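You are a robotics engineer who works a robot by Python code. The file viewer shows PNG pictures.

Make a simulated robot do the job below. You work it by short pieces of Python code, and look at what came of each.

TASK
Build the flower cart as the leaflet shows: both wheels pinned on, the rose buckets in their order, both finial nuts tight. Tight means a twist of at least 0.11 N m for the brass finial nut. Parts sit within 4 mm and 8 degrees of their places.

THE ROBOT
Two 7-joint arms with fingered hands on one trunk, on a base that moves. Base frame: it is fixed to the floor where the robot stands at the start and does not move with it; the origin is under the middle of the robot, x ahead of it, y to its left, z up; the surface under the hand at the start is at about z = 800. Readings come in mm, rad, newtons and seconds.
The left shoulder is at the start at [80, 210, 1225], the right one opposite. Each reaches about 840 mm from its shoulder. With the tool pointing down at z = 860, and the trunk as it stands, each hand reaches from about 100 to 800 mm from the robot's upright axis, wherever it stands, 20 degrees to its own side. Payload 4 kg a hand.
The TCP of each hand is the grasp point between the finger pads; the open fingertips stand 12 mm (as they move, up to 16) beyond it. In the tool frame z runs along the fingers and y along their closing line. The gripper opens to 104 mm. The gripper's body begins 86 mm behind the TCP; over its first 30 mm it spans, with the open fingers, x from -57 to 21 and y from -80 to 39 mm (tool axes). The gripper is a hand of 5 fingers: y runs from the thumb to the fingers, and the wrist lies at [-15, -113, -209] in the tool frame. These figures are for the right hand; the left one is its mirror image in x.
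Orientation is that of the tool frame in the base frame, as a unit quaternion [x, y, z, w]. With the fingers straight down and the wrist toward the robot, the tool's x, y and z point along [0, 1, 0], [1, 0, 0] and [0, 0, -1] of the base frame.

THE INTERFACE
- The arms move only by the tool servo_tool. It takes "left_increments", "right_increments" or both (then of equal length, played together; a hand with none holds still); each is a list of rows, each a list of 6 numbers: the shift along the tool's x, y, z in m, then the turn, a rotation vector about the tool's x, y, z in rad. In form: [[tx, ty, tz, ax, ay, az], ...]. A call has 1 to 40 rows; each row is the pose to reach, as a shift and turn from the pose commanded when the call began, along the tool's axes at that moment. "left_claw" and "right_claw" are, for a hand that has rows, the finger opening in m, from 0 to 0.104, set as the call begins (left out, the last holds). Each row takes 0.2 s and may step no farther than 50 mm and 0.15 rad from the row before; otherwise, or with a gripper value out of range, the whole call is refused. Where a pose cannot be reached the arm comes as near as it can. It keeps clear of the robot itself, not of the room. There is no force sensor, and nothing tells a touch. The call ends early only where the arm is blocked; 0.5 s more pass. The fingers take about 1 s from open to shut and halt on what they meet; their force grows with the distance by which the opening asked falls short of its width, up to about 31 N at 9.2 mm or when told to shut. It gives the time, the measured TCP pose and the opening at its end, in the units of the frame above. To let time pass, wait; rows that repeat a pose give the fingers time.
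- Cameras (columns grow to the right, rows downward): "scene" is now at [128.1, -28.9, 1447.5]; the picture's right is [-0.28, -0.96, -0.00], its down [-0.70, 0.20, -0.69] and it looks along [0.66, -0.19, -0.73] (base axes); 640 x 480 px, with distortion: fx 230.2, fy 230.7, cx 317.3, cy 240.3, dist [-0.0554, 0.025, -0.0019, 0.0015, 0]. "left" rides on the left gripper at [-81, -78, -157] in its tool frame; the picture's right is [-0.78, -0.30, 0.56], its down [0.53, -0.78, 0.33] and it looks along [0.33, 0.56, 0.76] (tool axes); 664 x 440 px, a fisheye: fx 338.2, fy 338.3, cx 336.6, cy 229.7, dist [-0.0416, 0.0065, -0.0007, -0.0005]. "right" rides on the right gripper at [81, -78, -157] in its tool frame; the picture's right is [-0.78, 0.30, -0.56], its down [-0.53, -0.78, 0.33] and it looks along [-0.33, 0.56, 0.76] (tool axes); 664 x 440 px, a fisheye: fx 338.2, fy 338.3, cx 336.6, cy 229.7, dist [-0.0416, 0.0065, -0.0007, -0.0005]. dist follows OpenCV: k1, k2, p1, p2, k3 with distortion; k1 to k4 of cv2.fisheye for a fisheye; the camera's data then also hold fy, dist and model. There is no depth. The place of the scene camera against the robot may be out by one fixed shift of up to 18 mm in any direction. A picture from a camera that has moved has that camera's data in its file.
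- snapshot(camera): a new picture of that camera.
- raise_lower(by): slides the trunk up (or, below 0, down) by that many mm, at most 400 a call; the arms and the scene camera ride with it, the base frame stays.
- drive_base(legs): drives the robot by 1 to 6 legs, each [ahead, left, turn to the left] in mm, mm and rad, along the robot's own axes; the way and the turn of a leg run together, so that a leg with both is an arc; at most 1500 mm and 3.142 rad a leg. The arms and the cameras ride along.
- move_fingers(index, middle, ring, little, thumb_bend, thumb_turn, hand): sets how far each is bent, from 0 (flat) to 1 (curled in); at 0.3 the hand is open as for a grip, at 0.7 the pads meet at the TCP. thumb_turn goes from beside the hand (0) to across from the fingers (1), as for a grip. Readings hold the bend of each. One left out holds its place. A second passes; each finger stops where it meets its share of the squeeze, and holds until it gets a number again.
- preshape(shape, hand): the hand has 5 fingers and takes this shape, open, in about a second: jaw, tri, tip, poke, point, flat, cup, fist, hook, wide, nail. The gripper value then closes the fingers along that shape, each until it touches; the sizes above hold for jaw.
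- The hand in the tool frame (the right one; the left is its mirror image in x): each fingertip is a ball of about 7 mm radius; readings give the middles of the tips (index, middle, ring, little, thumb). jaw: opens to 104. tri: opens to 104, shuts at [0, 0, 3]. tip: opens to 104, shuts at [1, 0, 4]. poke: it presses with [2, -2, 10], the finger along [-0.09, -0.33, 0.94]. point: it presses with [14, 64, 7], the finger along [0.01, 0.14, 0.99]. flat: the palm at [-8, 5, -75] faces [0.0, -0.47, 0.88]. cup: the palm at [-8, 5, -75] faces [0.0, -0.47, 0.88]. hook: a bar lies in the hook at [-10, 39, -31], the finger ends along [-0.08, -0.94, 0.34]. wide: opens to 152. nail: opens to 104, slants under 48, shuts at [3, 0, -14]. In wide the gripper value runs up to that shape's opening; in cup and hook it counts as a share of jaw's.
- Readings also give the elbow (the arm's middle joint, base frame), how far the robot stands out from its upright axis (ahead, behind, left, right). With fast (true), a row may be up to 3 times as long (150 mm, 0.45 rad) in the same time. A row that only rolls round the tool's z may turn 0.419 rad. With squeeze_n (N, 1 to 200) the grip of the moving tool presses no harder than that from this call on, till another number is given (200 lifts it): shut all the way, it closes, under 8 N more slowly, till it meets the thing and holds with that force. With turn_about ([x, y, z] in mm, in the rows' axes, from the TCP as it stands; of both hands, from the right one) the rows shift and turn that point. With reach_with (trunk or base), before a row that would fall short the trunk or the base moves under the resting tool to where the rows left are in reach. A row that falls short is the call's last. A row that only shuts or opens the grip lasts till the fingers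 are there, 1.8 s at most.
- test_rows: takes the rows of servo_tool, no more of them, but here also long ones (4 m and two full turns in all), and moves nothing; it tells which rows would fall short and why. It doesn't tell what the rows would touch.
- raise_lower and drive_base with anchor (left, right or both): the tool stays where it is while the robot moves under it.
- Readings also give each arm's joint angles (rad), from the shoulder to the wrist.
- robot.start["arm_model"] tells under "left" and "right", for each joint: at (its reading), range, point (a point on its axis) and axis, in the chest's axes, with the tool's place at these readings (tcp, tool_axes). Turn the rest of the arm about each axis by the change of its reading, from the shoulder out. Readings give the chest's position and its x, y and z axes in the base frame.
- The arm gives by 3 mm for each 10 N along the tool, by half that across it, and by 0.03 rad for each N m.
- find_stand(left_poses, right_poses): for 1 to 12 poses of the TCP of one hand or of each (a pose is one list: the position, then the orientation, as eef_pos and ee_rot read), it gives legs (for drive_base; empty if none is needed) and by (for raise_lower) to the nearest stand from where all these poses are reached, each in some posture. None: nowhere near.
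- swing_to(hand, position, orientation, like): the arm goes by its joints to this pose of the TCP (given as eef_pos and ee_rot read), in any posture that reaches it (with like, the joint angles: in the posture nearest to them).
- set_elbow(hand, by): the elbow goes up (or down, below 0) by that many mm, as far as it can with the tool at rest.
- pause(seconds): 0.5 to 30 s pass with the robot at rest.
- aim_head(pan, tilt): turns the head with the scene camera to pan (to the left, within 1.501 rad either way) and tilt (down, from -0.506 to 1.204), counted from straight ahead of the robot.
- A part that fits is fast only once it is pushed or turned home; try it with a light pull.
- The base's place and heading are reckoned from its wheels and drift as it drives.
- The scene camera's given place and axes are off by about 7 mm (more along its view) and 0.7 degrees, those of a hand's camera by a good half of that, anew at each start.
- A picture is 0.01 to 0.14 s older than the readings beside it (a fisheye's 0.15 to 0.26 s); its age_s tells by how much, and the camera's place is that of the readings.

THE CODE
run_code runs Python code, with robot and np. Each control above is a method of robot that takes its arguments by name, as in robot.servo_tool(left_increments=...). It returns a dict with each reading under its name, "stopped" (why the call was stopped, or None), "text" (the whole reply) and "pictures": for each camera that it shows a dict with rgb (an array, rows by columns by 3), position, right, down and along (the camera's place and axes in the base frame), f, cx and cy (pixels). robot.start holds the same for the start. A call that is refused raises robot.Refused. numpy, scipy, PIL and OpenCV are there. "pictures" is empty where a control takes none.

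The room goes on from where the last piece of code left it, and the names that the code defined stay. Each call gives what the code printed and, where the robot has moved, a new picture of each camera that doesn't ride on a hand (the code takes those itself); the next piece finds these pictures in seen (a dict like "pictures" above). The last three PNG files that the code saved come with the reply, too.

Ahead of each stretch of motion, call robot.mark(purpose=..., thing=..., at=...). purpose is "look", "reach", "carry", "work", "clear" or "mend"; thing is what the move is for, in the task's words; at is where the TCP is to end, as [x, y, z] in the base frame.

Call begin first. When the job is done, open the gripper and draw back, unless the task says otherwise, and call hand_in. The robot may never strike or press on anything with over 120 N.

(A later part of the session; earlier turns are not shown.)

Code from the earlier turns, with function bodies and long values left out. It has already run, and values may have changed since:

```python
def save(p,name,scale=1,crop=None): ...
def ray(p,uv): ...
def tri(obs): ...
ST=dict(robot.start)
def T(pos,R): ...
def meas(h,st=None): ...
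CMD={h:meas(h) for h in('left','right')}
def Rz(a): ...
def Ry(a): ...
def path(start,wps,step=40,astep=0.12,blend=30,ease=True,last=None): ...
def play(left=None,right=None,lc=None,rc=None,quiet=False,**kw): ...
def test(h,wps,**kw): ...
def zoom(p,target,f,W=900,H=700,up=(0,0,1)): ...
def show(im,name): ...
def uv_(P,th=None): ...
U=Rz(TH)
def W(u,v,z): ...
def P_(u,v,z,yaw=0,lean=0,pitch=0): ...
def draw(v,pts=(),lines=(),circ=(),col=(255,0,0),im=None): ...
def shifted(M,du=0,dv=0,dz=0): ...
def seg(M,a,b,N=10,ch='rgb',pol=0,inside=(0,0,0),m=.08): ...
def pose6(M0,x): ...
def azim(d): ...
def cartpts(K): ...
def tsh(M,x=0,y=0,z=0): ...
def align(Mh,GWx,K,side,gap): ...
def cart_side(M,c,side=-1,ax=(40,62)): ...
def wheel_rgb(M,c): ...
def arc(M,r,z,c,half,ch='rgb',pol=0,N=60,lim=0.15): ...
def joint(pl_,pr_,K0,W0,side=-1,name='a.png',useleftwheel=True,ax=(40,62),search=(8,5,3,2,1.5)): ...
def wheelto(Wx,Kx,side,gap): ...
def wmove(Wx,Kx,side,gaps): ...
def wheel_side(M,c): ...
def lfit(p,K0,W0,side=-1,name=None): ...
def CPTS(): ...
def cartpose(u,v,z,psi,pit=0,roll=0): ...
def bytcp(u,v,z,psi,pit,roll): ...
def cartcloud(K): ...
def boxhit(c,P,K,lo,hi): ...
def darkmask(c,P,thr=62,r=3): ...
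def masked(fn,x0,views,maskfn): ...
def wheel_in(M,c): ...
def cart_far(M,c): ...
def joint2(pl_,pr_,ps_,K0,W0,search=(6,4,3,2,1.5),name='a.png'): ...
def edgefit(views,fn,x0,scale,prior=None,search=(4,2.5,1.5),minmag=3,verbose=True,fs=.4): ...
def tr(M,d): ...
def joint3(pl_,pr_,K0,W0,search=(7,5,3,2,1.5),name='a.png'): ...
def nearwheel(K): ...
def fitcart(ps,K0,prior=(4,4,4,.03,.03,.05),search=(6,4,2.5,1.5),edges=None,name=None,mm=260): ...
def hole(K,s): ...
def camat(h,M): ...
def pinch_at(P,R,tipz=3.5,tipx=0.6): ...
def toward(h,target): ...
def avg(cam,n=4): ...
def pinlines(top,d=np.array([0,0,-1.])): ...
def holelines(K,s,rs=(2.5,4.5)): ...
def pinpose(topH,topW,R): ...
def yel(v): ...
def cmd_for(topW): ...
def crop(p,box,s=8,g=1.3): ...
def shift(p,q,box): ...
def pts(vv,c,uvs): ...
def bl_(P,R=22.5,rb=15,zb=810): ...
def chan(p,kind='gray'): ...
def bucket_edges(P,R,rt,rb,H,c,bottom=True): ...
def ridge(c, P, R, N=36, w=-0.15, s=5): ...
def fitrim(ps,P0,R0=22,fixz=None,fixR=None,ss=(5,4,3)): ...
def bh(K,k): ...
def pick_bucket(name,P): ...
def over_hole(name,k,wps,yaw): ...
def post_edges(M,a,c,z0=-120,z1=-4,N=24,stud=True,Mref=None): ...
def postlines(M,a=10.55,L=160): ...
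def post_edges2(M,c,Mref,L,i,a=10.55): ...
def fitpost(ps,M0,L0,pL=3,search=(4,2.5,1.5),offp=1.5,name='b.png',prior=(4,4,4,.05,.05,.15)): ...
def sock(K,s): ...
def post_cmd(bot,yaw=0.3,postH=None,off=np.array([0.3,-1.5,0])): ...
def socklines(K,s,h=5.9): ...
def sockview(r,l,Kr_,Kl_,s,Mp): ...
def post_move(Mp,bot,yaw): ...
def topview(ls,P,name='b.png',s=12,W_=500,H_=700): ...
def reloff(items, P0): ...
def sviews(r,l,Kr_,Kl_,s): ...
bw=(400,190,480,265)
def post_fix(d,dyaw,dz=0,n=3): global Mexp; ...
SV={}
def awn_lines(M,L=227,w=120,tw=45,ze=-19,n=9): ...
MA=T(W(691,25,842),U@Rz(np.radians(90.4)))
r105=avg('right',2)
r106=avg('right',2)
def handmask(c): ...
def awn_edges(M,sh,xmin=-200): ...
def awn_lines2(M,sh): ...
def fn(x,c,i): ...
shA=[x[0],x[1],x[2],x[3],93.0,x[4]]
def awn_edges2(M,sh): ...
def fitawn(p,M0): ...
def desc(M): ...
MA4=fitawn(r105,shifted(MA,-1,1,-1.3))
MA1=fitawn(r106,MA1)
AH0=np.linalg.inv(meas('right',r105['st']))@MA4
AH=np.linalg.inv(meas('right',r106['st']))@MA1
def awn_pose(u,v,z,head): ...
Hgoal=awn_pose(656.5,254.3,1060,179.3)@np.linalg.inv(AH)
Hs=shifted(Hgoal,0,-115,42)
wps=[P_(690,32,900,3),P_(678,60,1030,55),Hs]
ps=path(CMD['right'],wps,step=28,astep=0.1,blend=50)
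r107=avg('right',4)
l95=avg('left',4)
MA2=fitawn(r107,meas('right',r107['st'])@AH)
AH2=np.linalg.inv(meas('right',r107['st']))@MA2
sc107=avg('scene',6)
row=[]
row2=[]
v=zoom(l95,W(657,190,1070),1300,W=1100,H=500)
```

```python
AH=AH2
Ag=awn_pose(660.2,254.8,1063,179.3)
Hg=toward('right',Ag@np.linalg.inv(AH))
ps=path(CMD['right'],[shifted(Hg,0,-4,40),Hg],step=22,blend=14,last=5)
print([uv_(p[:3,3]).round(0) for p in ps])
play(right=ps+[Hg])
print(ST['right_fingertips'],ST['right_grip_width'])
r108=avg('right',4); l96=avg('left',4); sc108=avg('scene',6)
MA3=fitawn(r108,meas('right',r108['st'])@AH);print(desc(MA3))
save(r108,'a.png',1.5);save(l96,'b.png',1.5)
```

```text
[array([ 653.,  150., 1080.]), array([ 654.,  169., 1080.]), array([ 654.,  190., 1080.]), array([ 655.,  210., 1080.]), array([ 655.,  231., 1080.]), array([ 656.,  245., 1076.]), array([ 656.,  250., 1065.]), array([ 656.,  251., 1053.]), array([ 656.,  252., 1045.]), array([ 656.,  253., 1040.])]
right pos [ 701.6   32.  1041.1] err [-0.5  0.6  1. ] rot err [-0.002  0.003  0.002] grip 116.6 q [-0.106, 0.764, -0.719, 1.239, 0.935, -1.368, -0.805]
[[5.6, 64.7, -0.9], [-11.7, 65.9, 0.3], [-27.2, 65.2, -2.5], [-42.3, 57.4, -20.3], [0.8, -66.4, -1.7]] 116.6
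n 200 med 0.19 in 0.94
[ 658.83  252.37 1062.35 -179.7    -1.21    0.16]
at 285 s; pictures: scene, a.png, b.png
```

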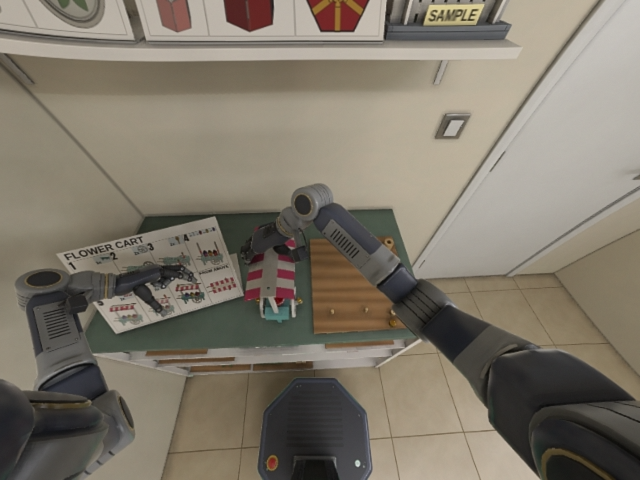

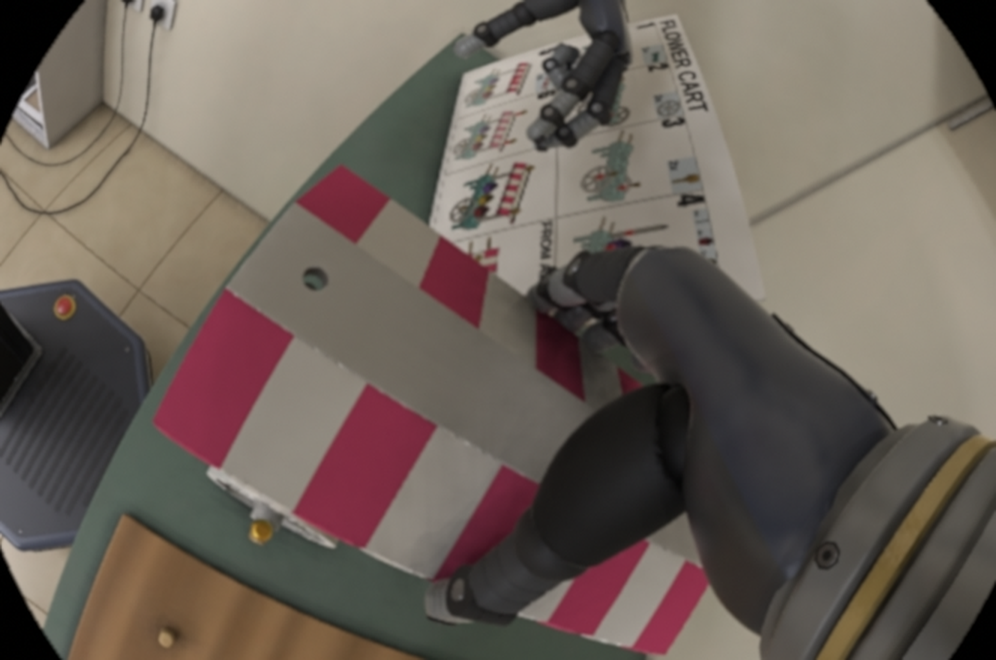

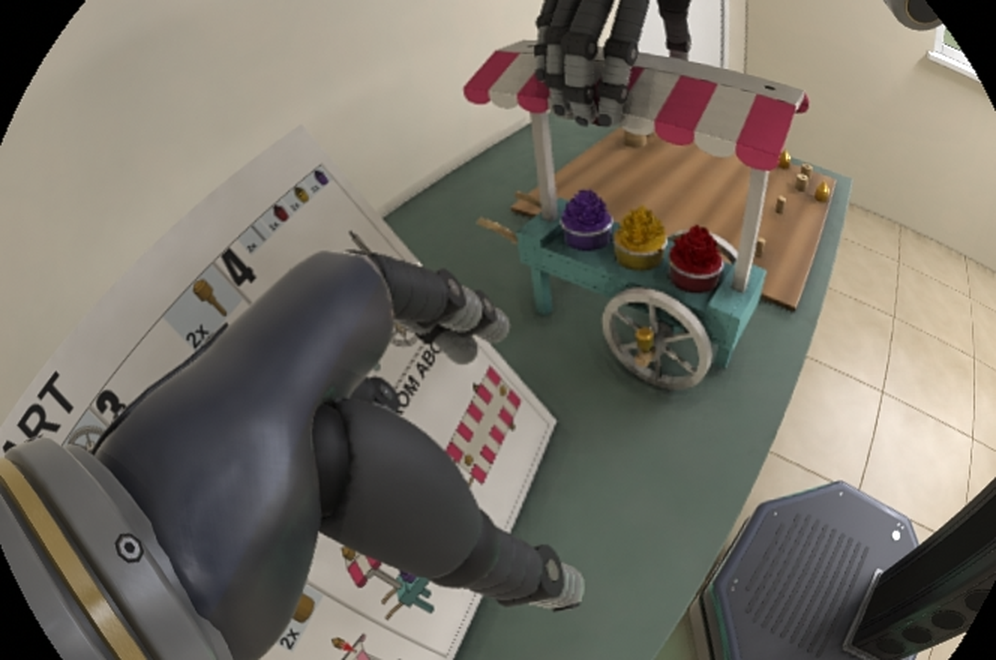

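```python
AH3=np.linalg.inv(meas('right',r108['st']))@MA3;print(AH3.round(3))
print('posts',shift(l95,l96,(345,85,380,140)),shift(l95,l96,(485,125,520,185)),'wheel',shift(l95,l96,bw))
vl=zoom(l96,W(657,255,1050),1700,W=1300,H=520);vs_=zoom(sc108,W(640,255,1050),2600,W=700,H=800)
a=draw(vl,lines=awn_lines2(shifted(MA3,-8,0,0),shA),col=(0,255,255))
show(np.vstack([a,vl['rgb']]),'a.png')
show(np.hstack([draw(vs_,lines=awn_lines2(shifted(MA3,-3,7,0),shA),col=(0,255,255)),vs_['rgb']]),'b.png')
print(np.array(l95['position'])-l96['position'],np.array(l95['along'])-l96['along'],np.array(sc107['position'])-sc108['position'],np.array(sc107['along'])-sc108['along'])
print(shift(sc107,sc108,(100,260,240,340)),shift(sc107,sc108,(255,305,300,335)),shift(sc107,sc108,(240,380,390,470)))
```

```text
[[  1.      0.003   0.003  -4.041]
 [  0.003  -1.     -0.006  -0.902]
 [  0.003   0.006  -1.    -21.174]
 [  0.      0.      0.      1.   ]]
posts (array([ 0.2 , -0.05], dtype=float32), 0.971) (array([0.03, 0.04], dtype=float32), 0.99) wheel (array([0.07, 0.04], dtype=float32), 0.995)
[ 0.  -0.1  0. ] [0. 0. 0.] [-0.1 -0.4  1. ] [0. 0. 0.]
(array([-0.13, -0.13], dtype=float32), 0.995) (array([ 0.04, -0.12], dtype=float32), 0.992) (array([0.03, 0.03], dtype=float32), 0.999)
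at 285 s; pictures: a.png, b.png
```

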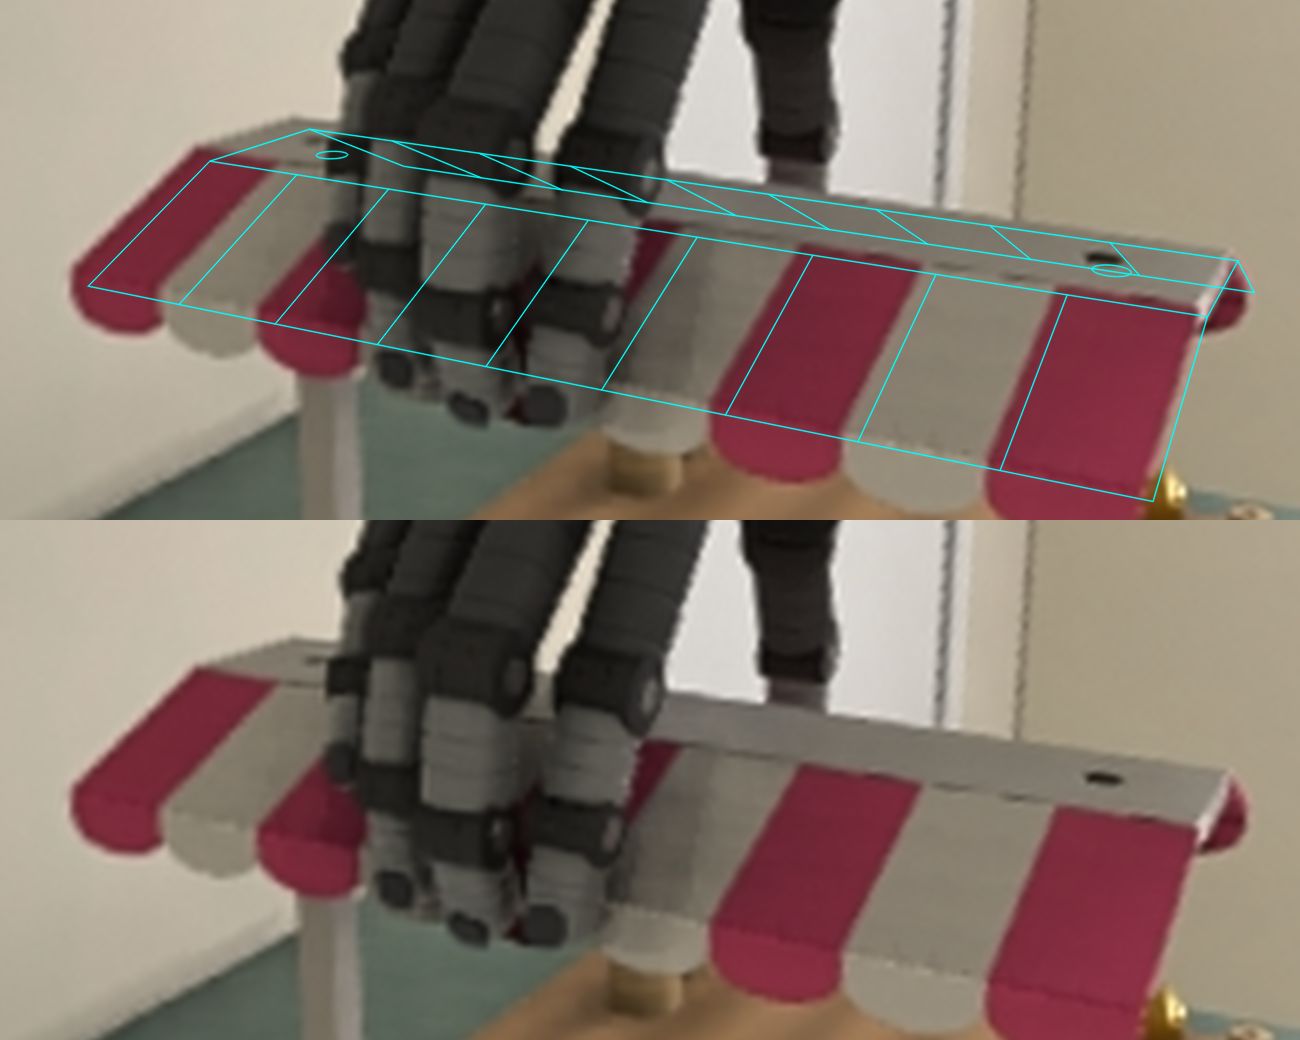

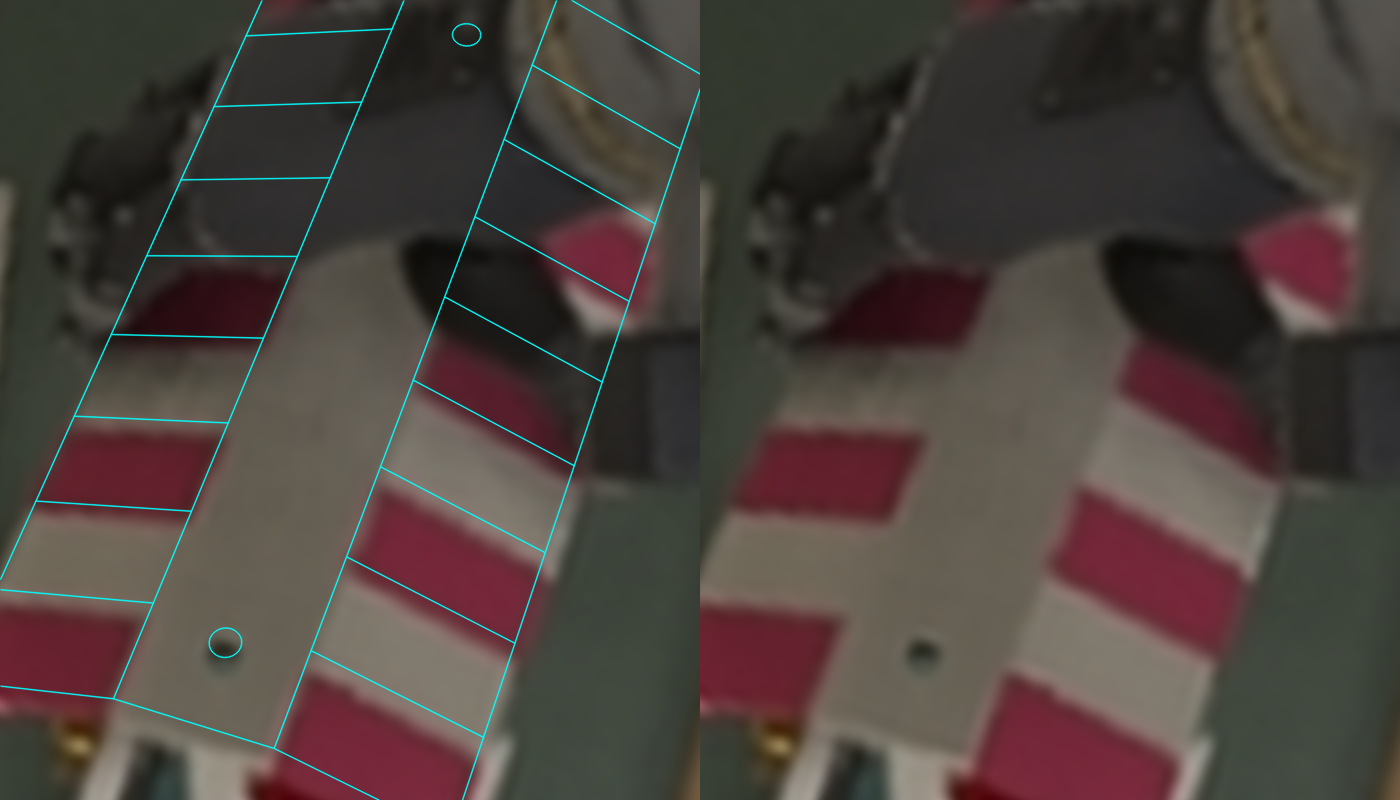

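```python
def vpair(p_before,p_now,t,s):
    d=np.linalg.norm(np.array(p_before['position'])-W(*t))
    a=zoom(p_before,W(*t),d*s,W=400,H=400);q=dict(p_before);q['rgb']=p_now['rgb'];b=zoom(q,W(*t),d*s,W=400,H=400);return a,b
VP={'lf':vpair(l95,l96,(559.5,255.5,1052),10),'lb':vpair(l95,l96,(746,252.5,1052),10),'sf':vpair(sc107,sc108,(558,262,1052),10),'sb':vpair(sc107,sc108,(745,260,1052),10)}
def grid(im,st=50):
    im=im.copy()
    for k in range(0,max(im.shape[:2]),st):
        im[k:k+1,::4]=(0,255,255) if k<im.shape[0] else 0
        if k<im.shape[1]: im[::4,k]=(0,255,255)
    return im
def gam(im,g=1.3): return (255*(im/255.)**(1/g)).astype(np.uint8)
show(np.vstack([np.hstack([grid(gam(VP[k][i]['rgb'])) for k in VP]) for i in (0,1)]),'a.png')
```

```text
at 285 s; pictures: a.png
```

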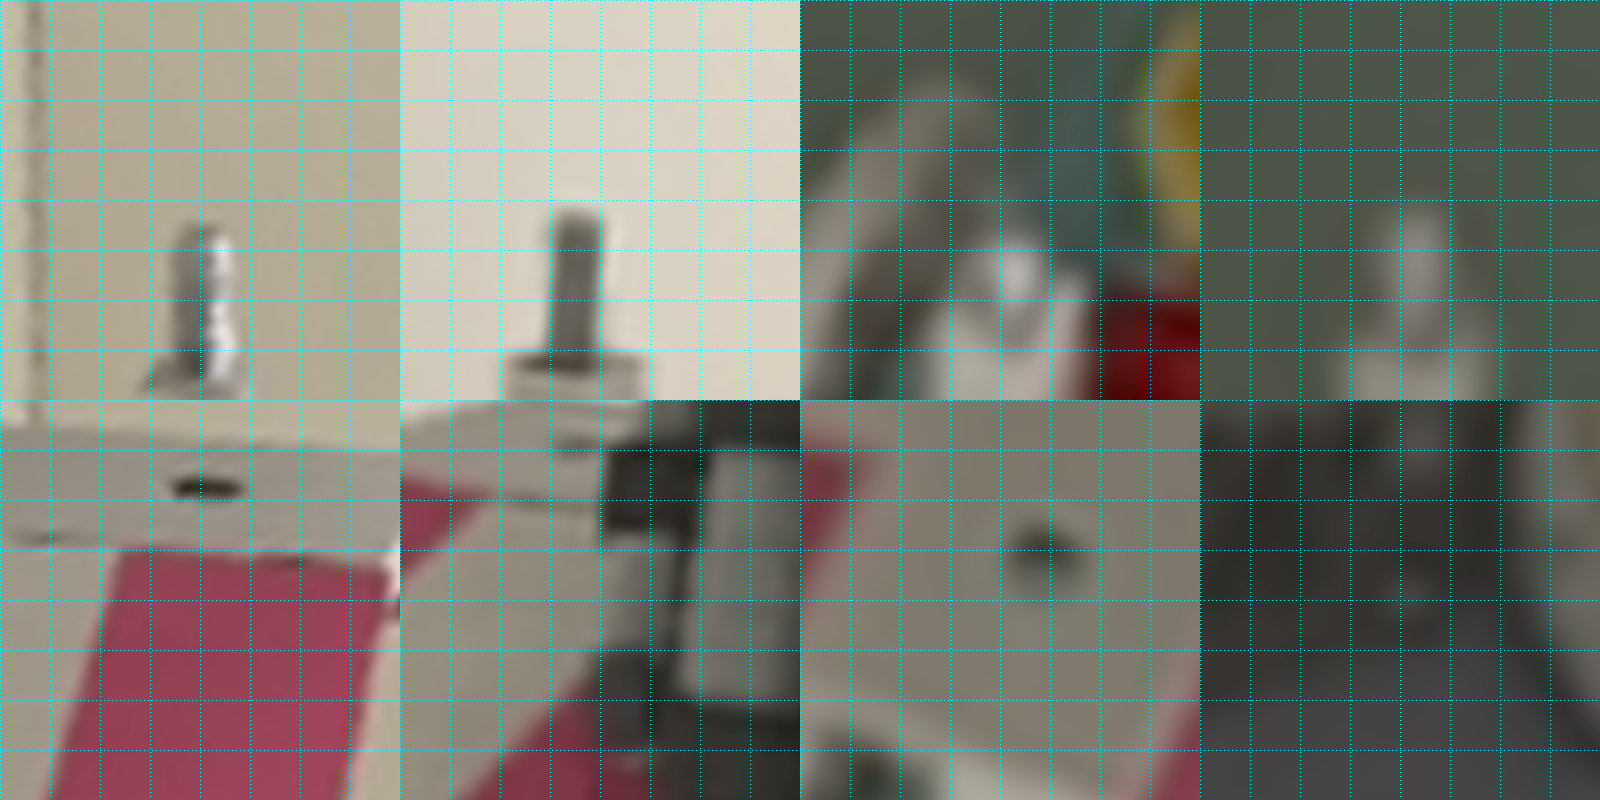

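```python
df=reloff([(VP['lf'][0],(208,88),(203,230)),(VP['sf'][0],(243,160),(210,258))],W(560,256,1055))
# studs from left+scene
SF,rf=tri([(VP['lf'][0],(203,230)),(VP['sf'][0],(210,258))]);SB,rb=tri([(VP['lb'][0],(178,215)),(VP['sb'][0],(217,228))])
print(uv_(SF),rf,uv_(SB),rb,np.linalg.norm(SF-SB))
# shift the scene camera so both agree on the studs
def closest(p1,uv1,p2,uv2):
    d1,d2=ray(p1,uv1),ray(p2,uv2);A=np.c_[d1,-d2];t=np.linalg.lstsq(A,np.array(p2['position'])-p1['position'],rcond=None)[0]
    return p1['position']+t[0]*d1,p2['position']+t[1]*d2
a1,b1=closest(VP['lf'][0],(203,230),VP['sf'][0],(210,258));a2,b2=closest(VP['lb'][0],(178,215),VP['sb'][0],(217,228))
print(uv_(a1),uv_(b1),uv_(a2),uv_(b2))
dsc=((a1-b1)+(a2-b2))/2
def fixs(p):
    q=dict(sc107);q['rgb']=p['rgb'];q['position']=np.array(sc107['position'])+dsc;return q
def fixl(p):
    q=dict(l95);q['rgb']=p['rgb'];return q
def awn_e3(M,which):
    L,w,tw,ze,hx,hr=shA;E=[];xs=np.linspace(-L/2,L/2,10);R=M[:3,:3]
    if which=='l':
        s=-1
        for i in (0,1,6,7,8): E.append(seg(M,(xs[i],s*w/2,ze),(xs[i],s*tw/2,0),8,inside=(1,0,0),m=.12))
        for i in (0,6,8): E.append(seg(M,(xs[i],s*tw/2,0),(xs[i+1],s*tw/2,0),8,inside=(0,-s,0),m=.15))
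        E.append(seg(M,(45,tw/2,0),(L/2,tw/2,0),14,inside=(0,-1,0)))
        E.append(seg(M,(-L/2,-tw/2,0),(-L/2,tw/2,0),5,inside=(1,0,0)))
    else:
        for s in (1,-1):
            for i in (5,6,7,8): E.append(seg(M,(xs[i],s*w/2,ze),(xs[i],s*tw/2,0),6,inside=(1,0,0),m=.15))
            for i in (6,8): E.append(seg(M,(xs[i],s*tw/2,0),(xs[i+1],s*tw/2,0),5,inside=(0,-s,0),m=.2))
            E.append(seg(M,(xs[6],s*w/2,ze),(xs[7],s*w/2,ze),4,inside=(0,-s,0),m=.2))
        E.append(seg(M,(xs[4]+10,-tw/2,0),(xs[5],-tw/2,0),3,inside=(0,1,0),m=.2))
    return E
def fitls(pl,ps_,M0):
    vs=[fixl(pl),fixs(ps_)]
    y,_=edgefit(vs,lambda y,c,i:awn_e3(pose6(M0,y),'ls'[i]),np.zeros(6),[1,1,1,.01,.01,.01],search=(4,2.5,1.5));return pose6(M0,y),vs
M0=T((a1+a2)/2+W(0,-2,15),MA3[:3,:3])
ML,vs=fitls(l96,sc108,M0);print(desc(ML))
hf=ML[:3,:3]@[93,0,0]+ML[:3,3];hb=ML[:3,:3]@[-93,0,0]+ML[:3,3]
print('front hole - stud',uv_(hf-a1),'rear',uv_(hb-a2))
vl=zoom(vs[0],W(652,255,1050),1700,W=1300,H=520);vs_=zoom(vs[1],W(640,255,1050),2000,W=1300,H=600)
show(np.vstack([draw(vl,lines=awn_lines2(ML,shA),pts=[a1,a2],col=(0,255,255)),draw(vs_,lines=awn_lines2(ML,shA),pts=[a1,a2],col=(0,255,255))]),'a.png')
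show(zoom(r108,MA3[:3,:3]@[93,0,0]+MA3[:3,3],160*25,W=500,H=500)['rgb'],'b.png')
```

```text
offset [ 1.91 -1.65 15.24] res [-20.7 -10.   -8.3  21.4]
[ 556.368  259.145 1049.206] [array([21. ,  9.8]), array([  8.4, -21.4])] [ 743.595  258.003 1051.361] [array([7.4, 6.2]), array([-1.4, -9.4])] 187.24239936771812
[ 558.472  259.236 1050.131] [ 554.264  259.055 1048.282] [ 744.264  258.326 1051.949] [ 742.925  257.681 1050.773]
n 162 med 0.28 in 0.71
[ 651.65  257.6  1066.26 -179.9    -1.33    0.16]
front hole - stud [ 0.199 -1.798 13.972] rear [ 0.357 -0.556 16.471]
at 285 s; pictures: a.png, b.png
```

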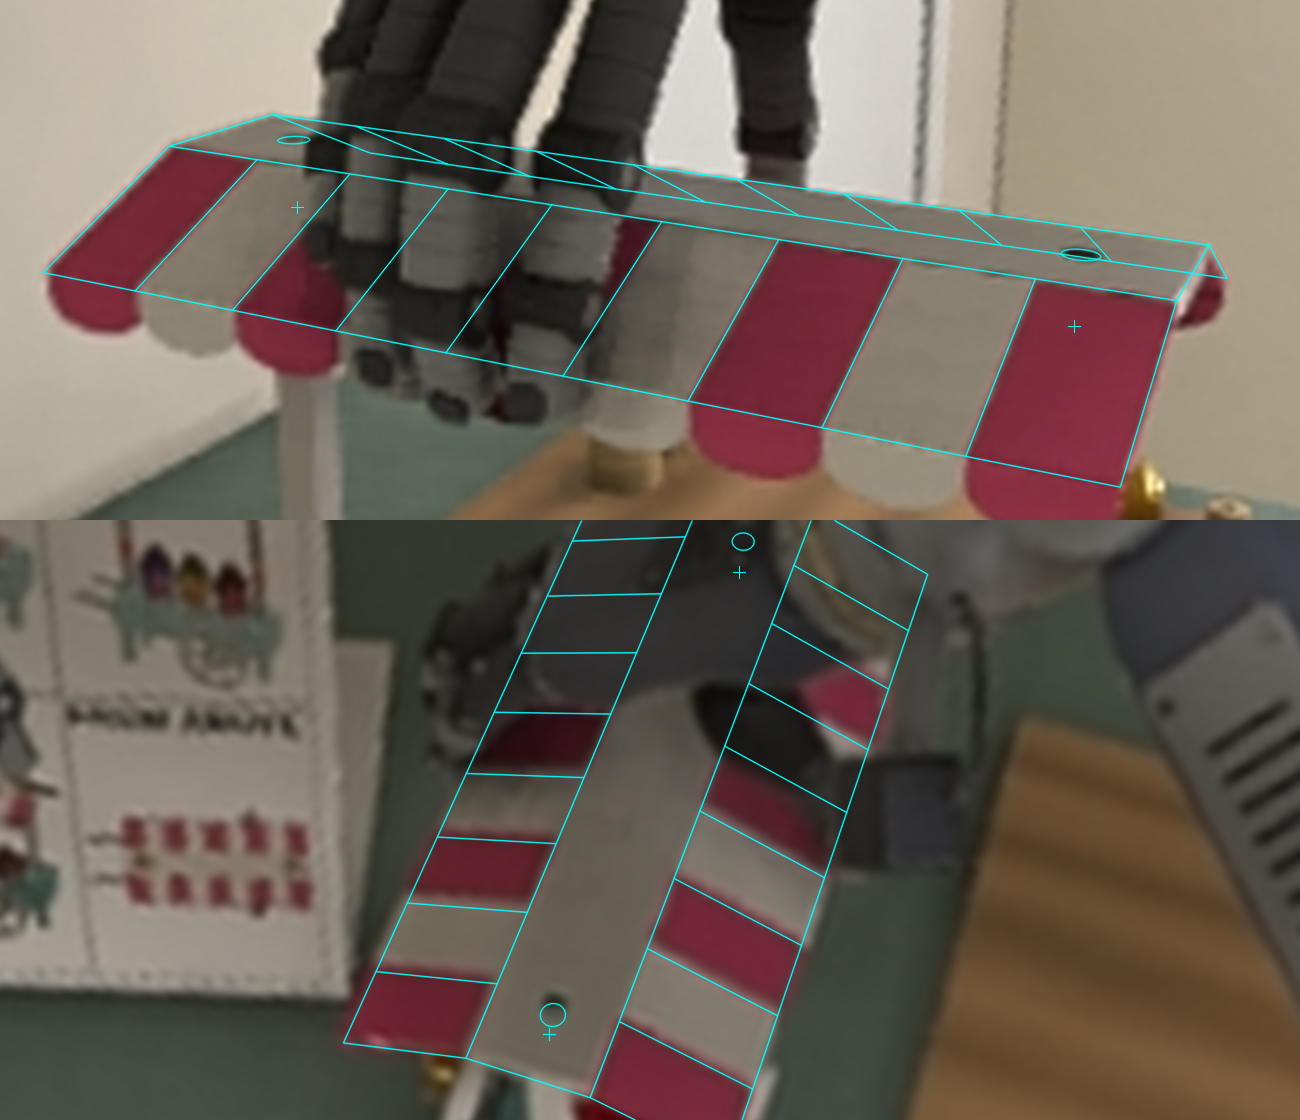

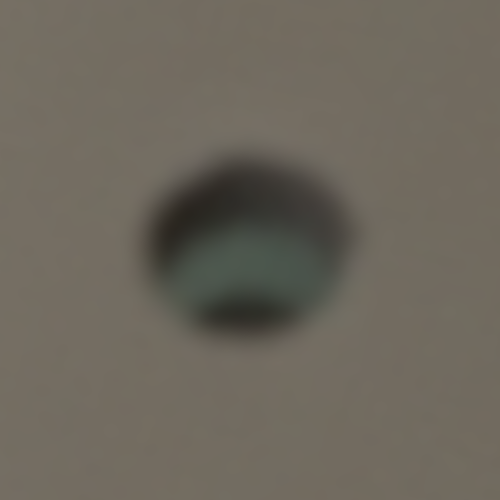

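```python
def moveabout(M,Pc,du=0,dv=0,dz=0,yaw=0,tiltv=0):
    R=U@Rz(np.radians(yaw))@Ry(np.radians(tiltv))@U.T
    return T(Pc+R@(M[:3,3]-Pc)+W(du,dv,dz),R@M[:3,:3])
Hg=moveabout(CMD['right'],MA3[:3,3],-0.1,2.9,-6,-0.3)
play(right=path(CMD['right'],[Hg],step=3,ease=False)+[Hg])
r109=avg('right',4); l97=avg('left',4); sc109=avg('scene',6)
MA5=fitawn(r109,meas('right',r109['st'])@AH3);print(desc(MA5),(np.linalg.inv(meas('right',r109['st']))@MA5)[:3,3])
def look(pr,pl,ps_,MAx):
    VP={'lf':vpair(l95,pl,(559.5,255.5,1052),10),'lb':vpair(l95,pl,(746,252.5,1052),10),'sf':vpair(sc107,ps_,(558,262,1052),10)}
    h=zoom(pr,MAx[:3,:3]@[93,0,0]+MAx[:3,3],160*25,W=400,H=400)['rgb']
    show(np.vstack([np.hstack([grid(gam(VP[k][i]['rgb'])) for k in VP]+[gam(h) if i else grid(gam(h))]) for i in (0,1)]),'a.png')
    print('posts',shift(l95,pl,(345,95,380,140)),shift(l95,pl,(485,135,520,185)),'wheel',shift(l95,pl,bw),'scene',shift(sc107,ps_,(100,260,240,340)))
look(r109,l97,sc109,MA5)
```

```text
right pos [ 701.8   36.2 1033.2] err [-1.2  2.  -0.9] rot err [-0.002  0.003 -0.003] grip 115.8 q [-0.119, 0.759, -0.721, 1.223, 0.927, -1.347, -0.801]
n 201 med 0.22 in 0.96
[ 659.3   256.74 1055.98  178.98   -0.15    0.21] [ -5.689  -0.541 -22.676]
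posts (array([ 0.11, -0.04], dtype=float32), 0.975) (array([0.04, 0.03], dtype=float32), 0.995) wheel (array([0.03, 0.1 ], dtype=float32), 0.994) scene (array([-0.1 , -0.15], dtype=float32), 0.995)
at 286 s; pictures: scene, a.png
```

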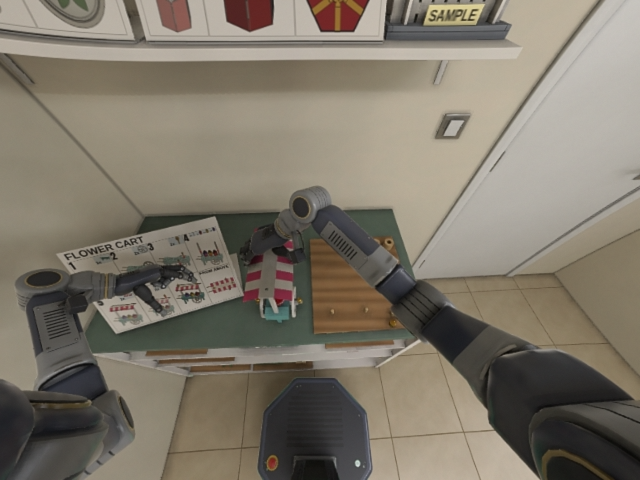

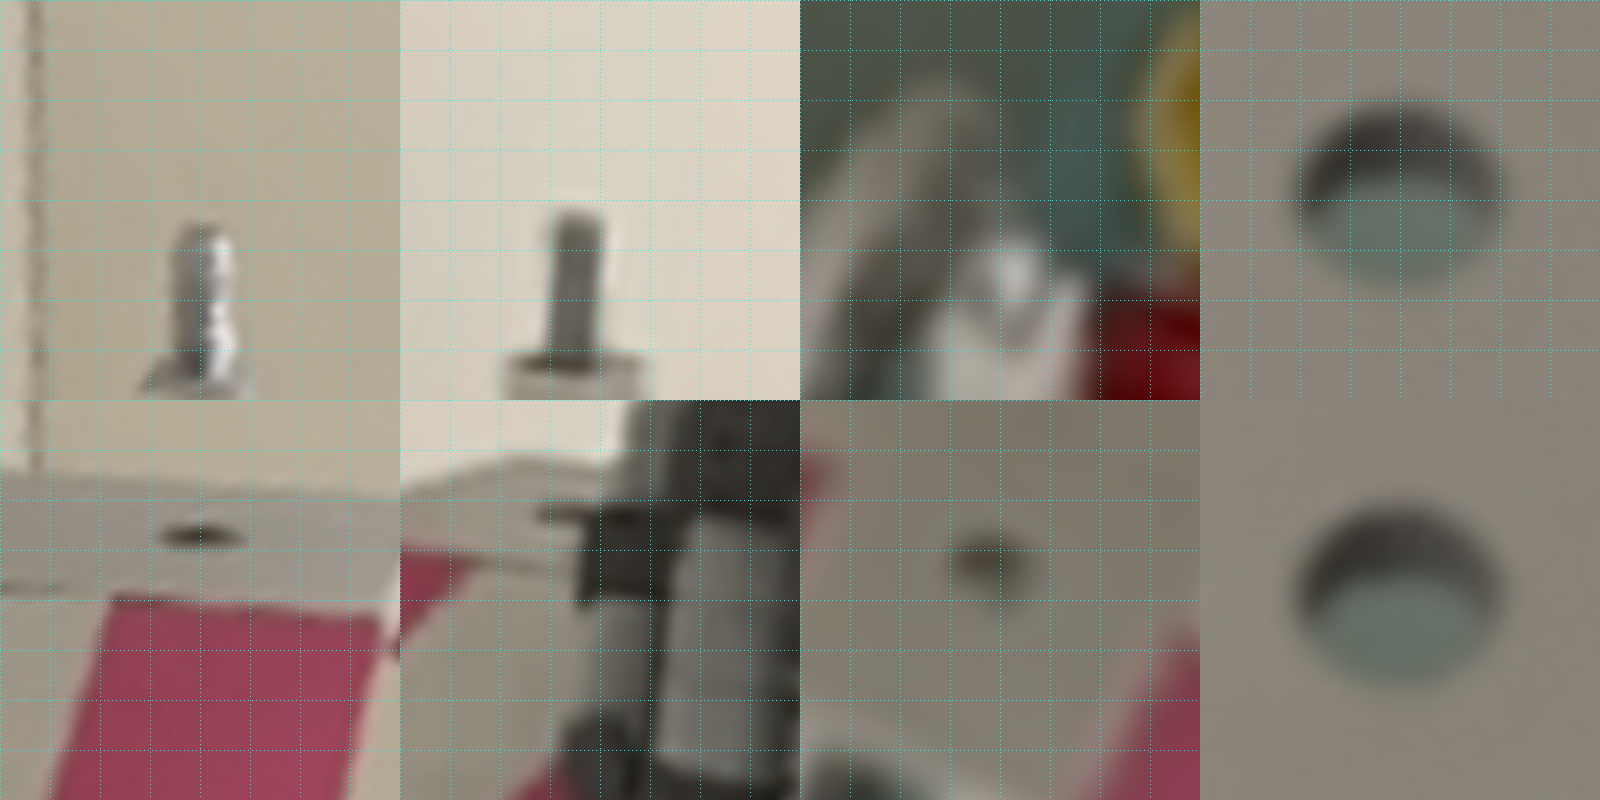

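```python
Hg=moveabout(CMD['right'],MA5[:3,3],0.1,-1.5,-3.5,0.2)
play(right=path(CMD['right'],[Hg],step=2,ease=False)+[Hg])
r110=avg('right',4); l98=avg('left',4); sc110=avg('scene',6)
MA6=fitawn(r110,meas('right',r110['st'])@np.linalg.inv(meas('right',r109['st']))@MA5);print(desc(MA6),(np.linalg.inv(meas('right',r110['st']))@MA6)[:3,3])
look(r110,l98,sc110,MA6)
```

```text
right pos [ 703.2   34.5 1029.6] err [ 0.6  1.8 -1. ] rot err [-0.002  0.003 -0.006] grip 116.3 q [-0.113, 0.752, -0.723, 1.223, 0.925, -1.342, -0.808]
n 202 med 0.2 in 0.97
[ 659.92  254.89 1052.03  179.16    0.91    0.13] [ -4.435  -1.224 -22.346]
posts (array([ 0.05, -0.03], dtype=float32), 0.982) (array([0.01, 0.06], dtype=float32), 0.996) wheel (array([-0.03,  0.13], dtype=float32), 0.991) scene (array([-0.1 , -0.15], dtype=float32), 0.995)
at 286 s; pictures: scene, a.png
```

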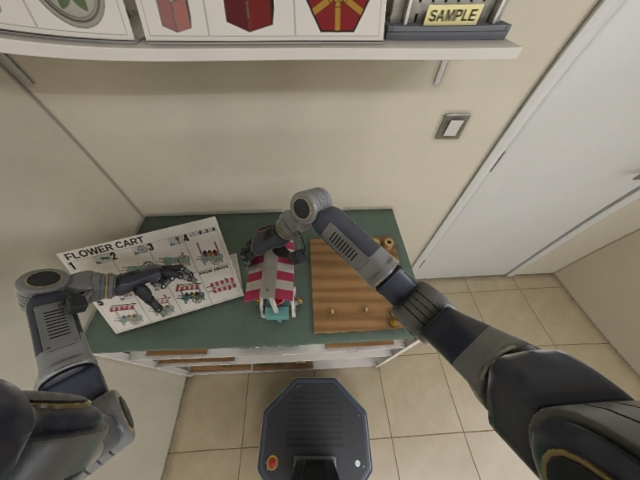

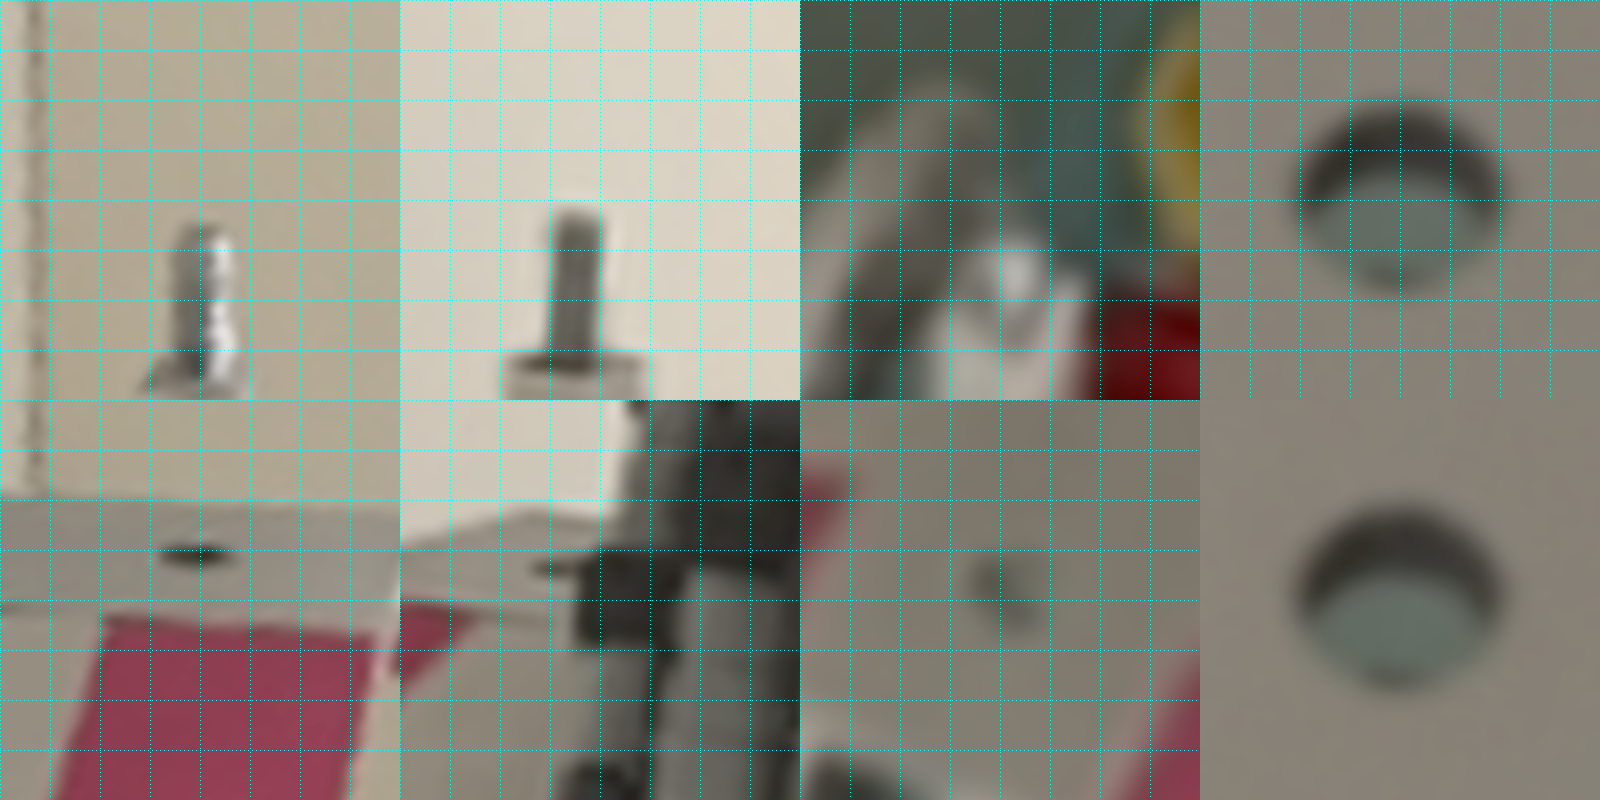

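```python
Hg1=shifted(CMD['right'],-0.4,-0.8,-1.2);Hg=shifted(Hg1,0,0,-7)
play(right=[Hg1]+path(Hg1,[Hg],step=1.8,ease=False)+[Hg])
r111=avg('right',4); l99=avg('left',4); sc111=avg('scene',4)
MA7=fitawn(r111,meas('right',r111['st'])@np.linalg.inv(meas('right',r110['st']))@MA6);print(desc(MA7),(np.linalg.inv(meas('right',r111['st']))@MA7)[:3,3])
look(r111,l99,sc111,MA7)
show(zoom(l99,W(652,255,1030),1700,W=1300,H=620)['rgb'],'b.png')
```

```text
right pos [ 701.4   34.  1022.6] err [-0.6  1.9  0.2] rot err [-0.002  0.003 -0.005] grip 116.4 q [-0.112, 0.738, -0.724, 1.213, 0.922, -1.328, -0.824]
n 201 med 0.18 in 0.96
[ 659.1   253.77 1043.76  179.25    0.96    0.06] [ -5.135  -1.302 -21.057]
posts (array([ 0.07, -0.11], dtype=float32), 0.981) (array([0.06, 0.06], dtype=float32), 0.991) wheel (array([0.04, 0.08], dtype=float32), 0.995) scene (array([-0.12, -0.15], dtype=float32), 0.995)
at 288 s; pictures: scene, a.png, b.png
```

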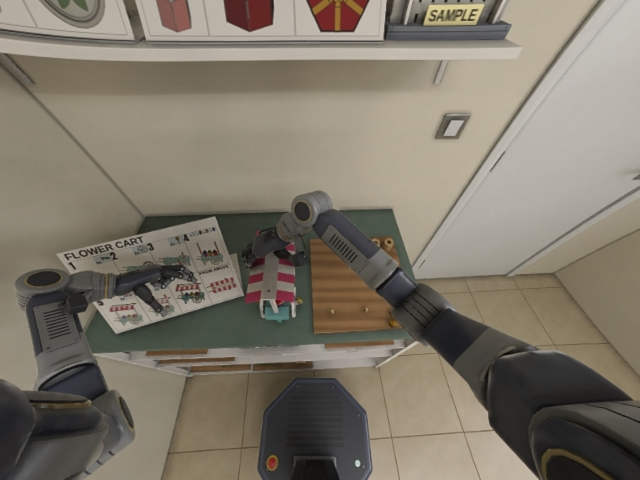

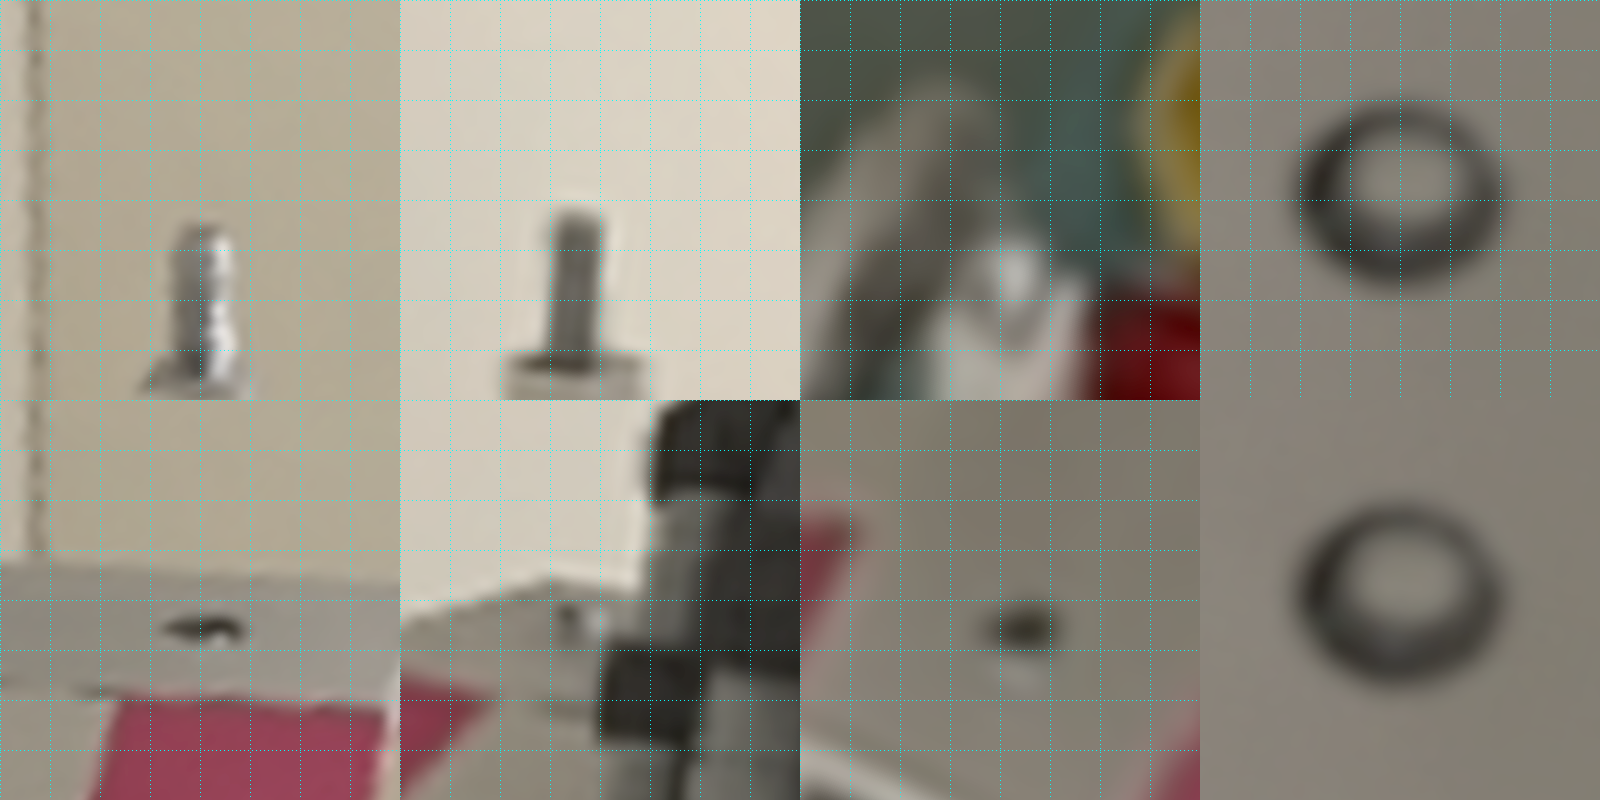

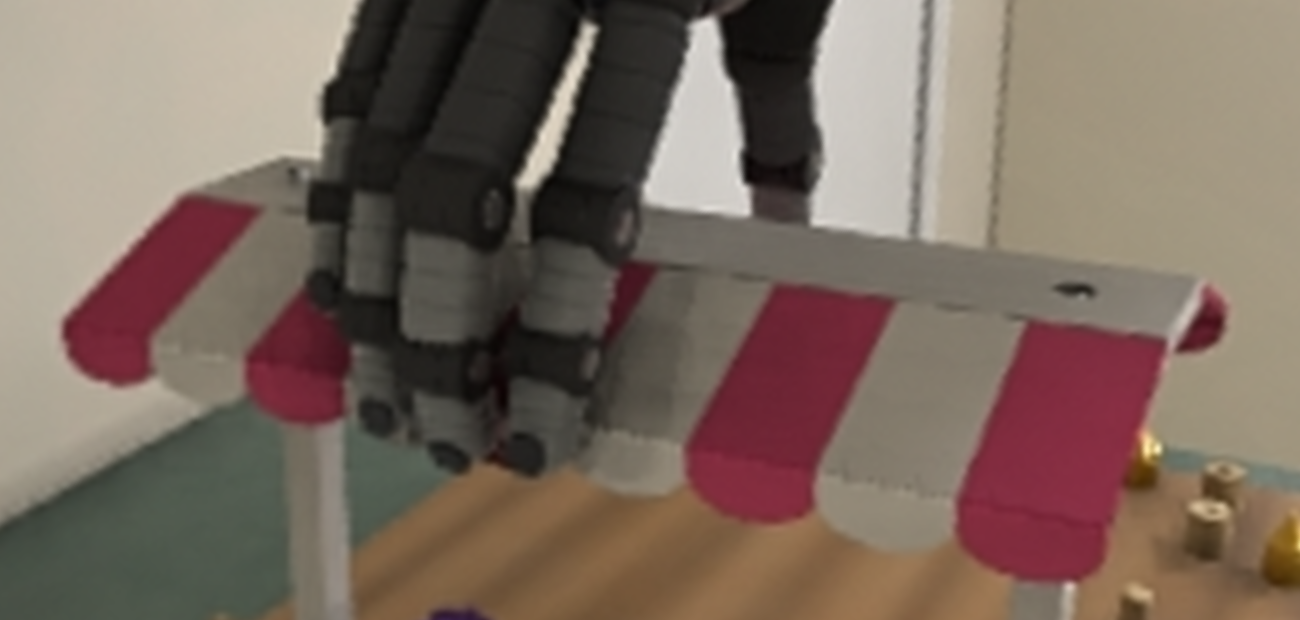

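```python
Hg=moveabout(CMD['right'],MA7[:3,3],0,0,-9,0,0)
play(right=path(CMD['right'],[Hg],step=3,last=1.5)+[Hg])
r112=avg('right',3); l100=avg('left',3); sc112=avg('scene',3)
MA8=fitawn(r112,meas('right',r112['st'])@np.linalg.inv(meas('right',r111['st']))@MA7);print(desc(MA8),(np.linalg.inv(meas('right',r112['st']))@MA8)[:3,3])
look(r112,l100,sc112,MA8)
show(zoom(l100,W(652,255,1030),1700,W=1300,H=620)['rgb'],'b.png')
```

```text
right pos [ 702.1   32.9 1015.1] err [0.1 0.8 1.7] rot err [-0.    -0.001 -0.006] grip 115.5 q [-0.112, 0.728, -0.724, 1.203, 0.918, -1.309, -0.838]
n 197 med 0.18 in 0.96
[ 659.65  253.13 1036.31  179.7    -0.34    0.05] [ -4.752  -1.057 -21.106]
posts (array([0.27, 1.69], dtype=float32), 0.852) (array([0.18, 0.33], dtype=float32), 0.925) wheel (array([-0.01,  0.15], dtype=float32), 0.992) scene (array([-0.05, -0.21], dtype=float32), 0.993)
at 289 s; pictures: scene, a.png, b.png
```

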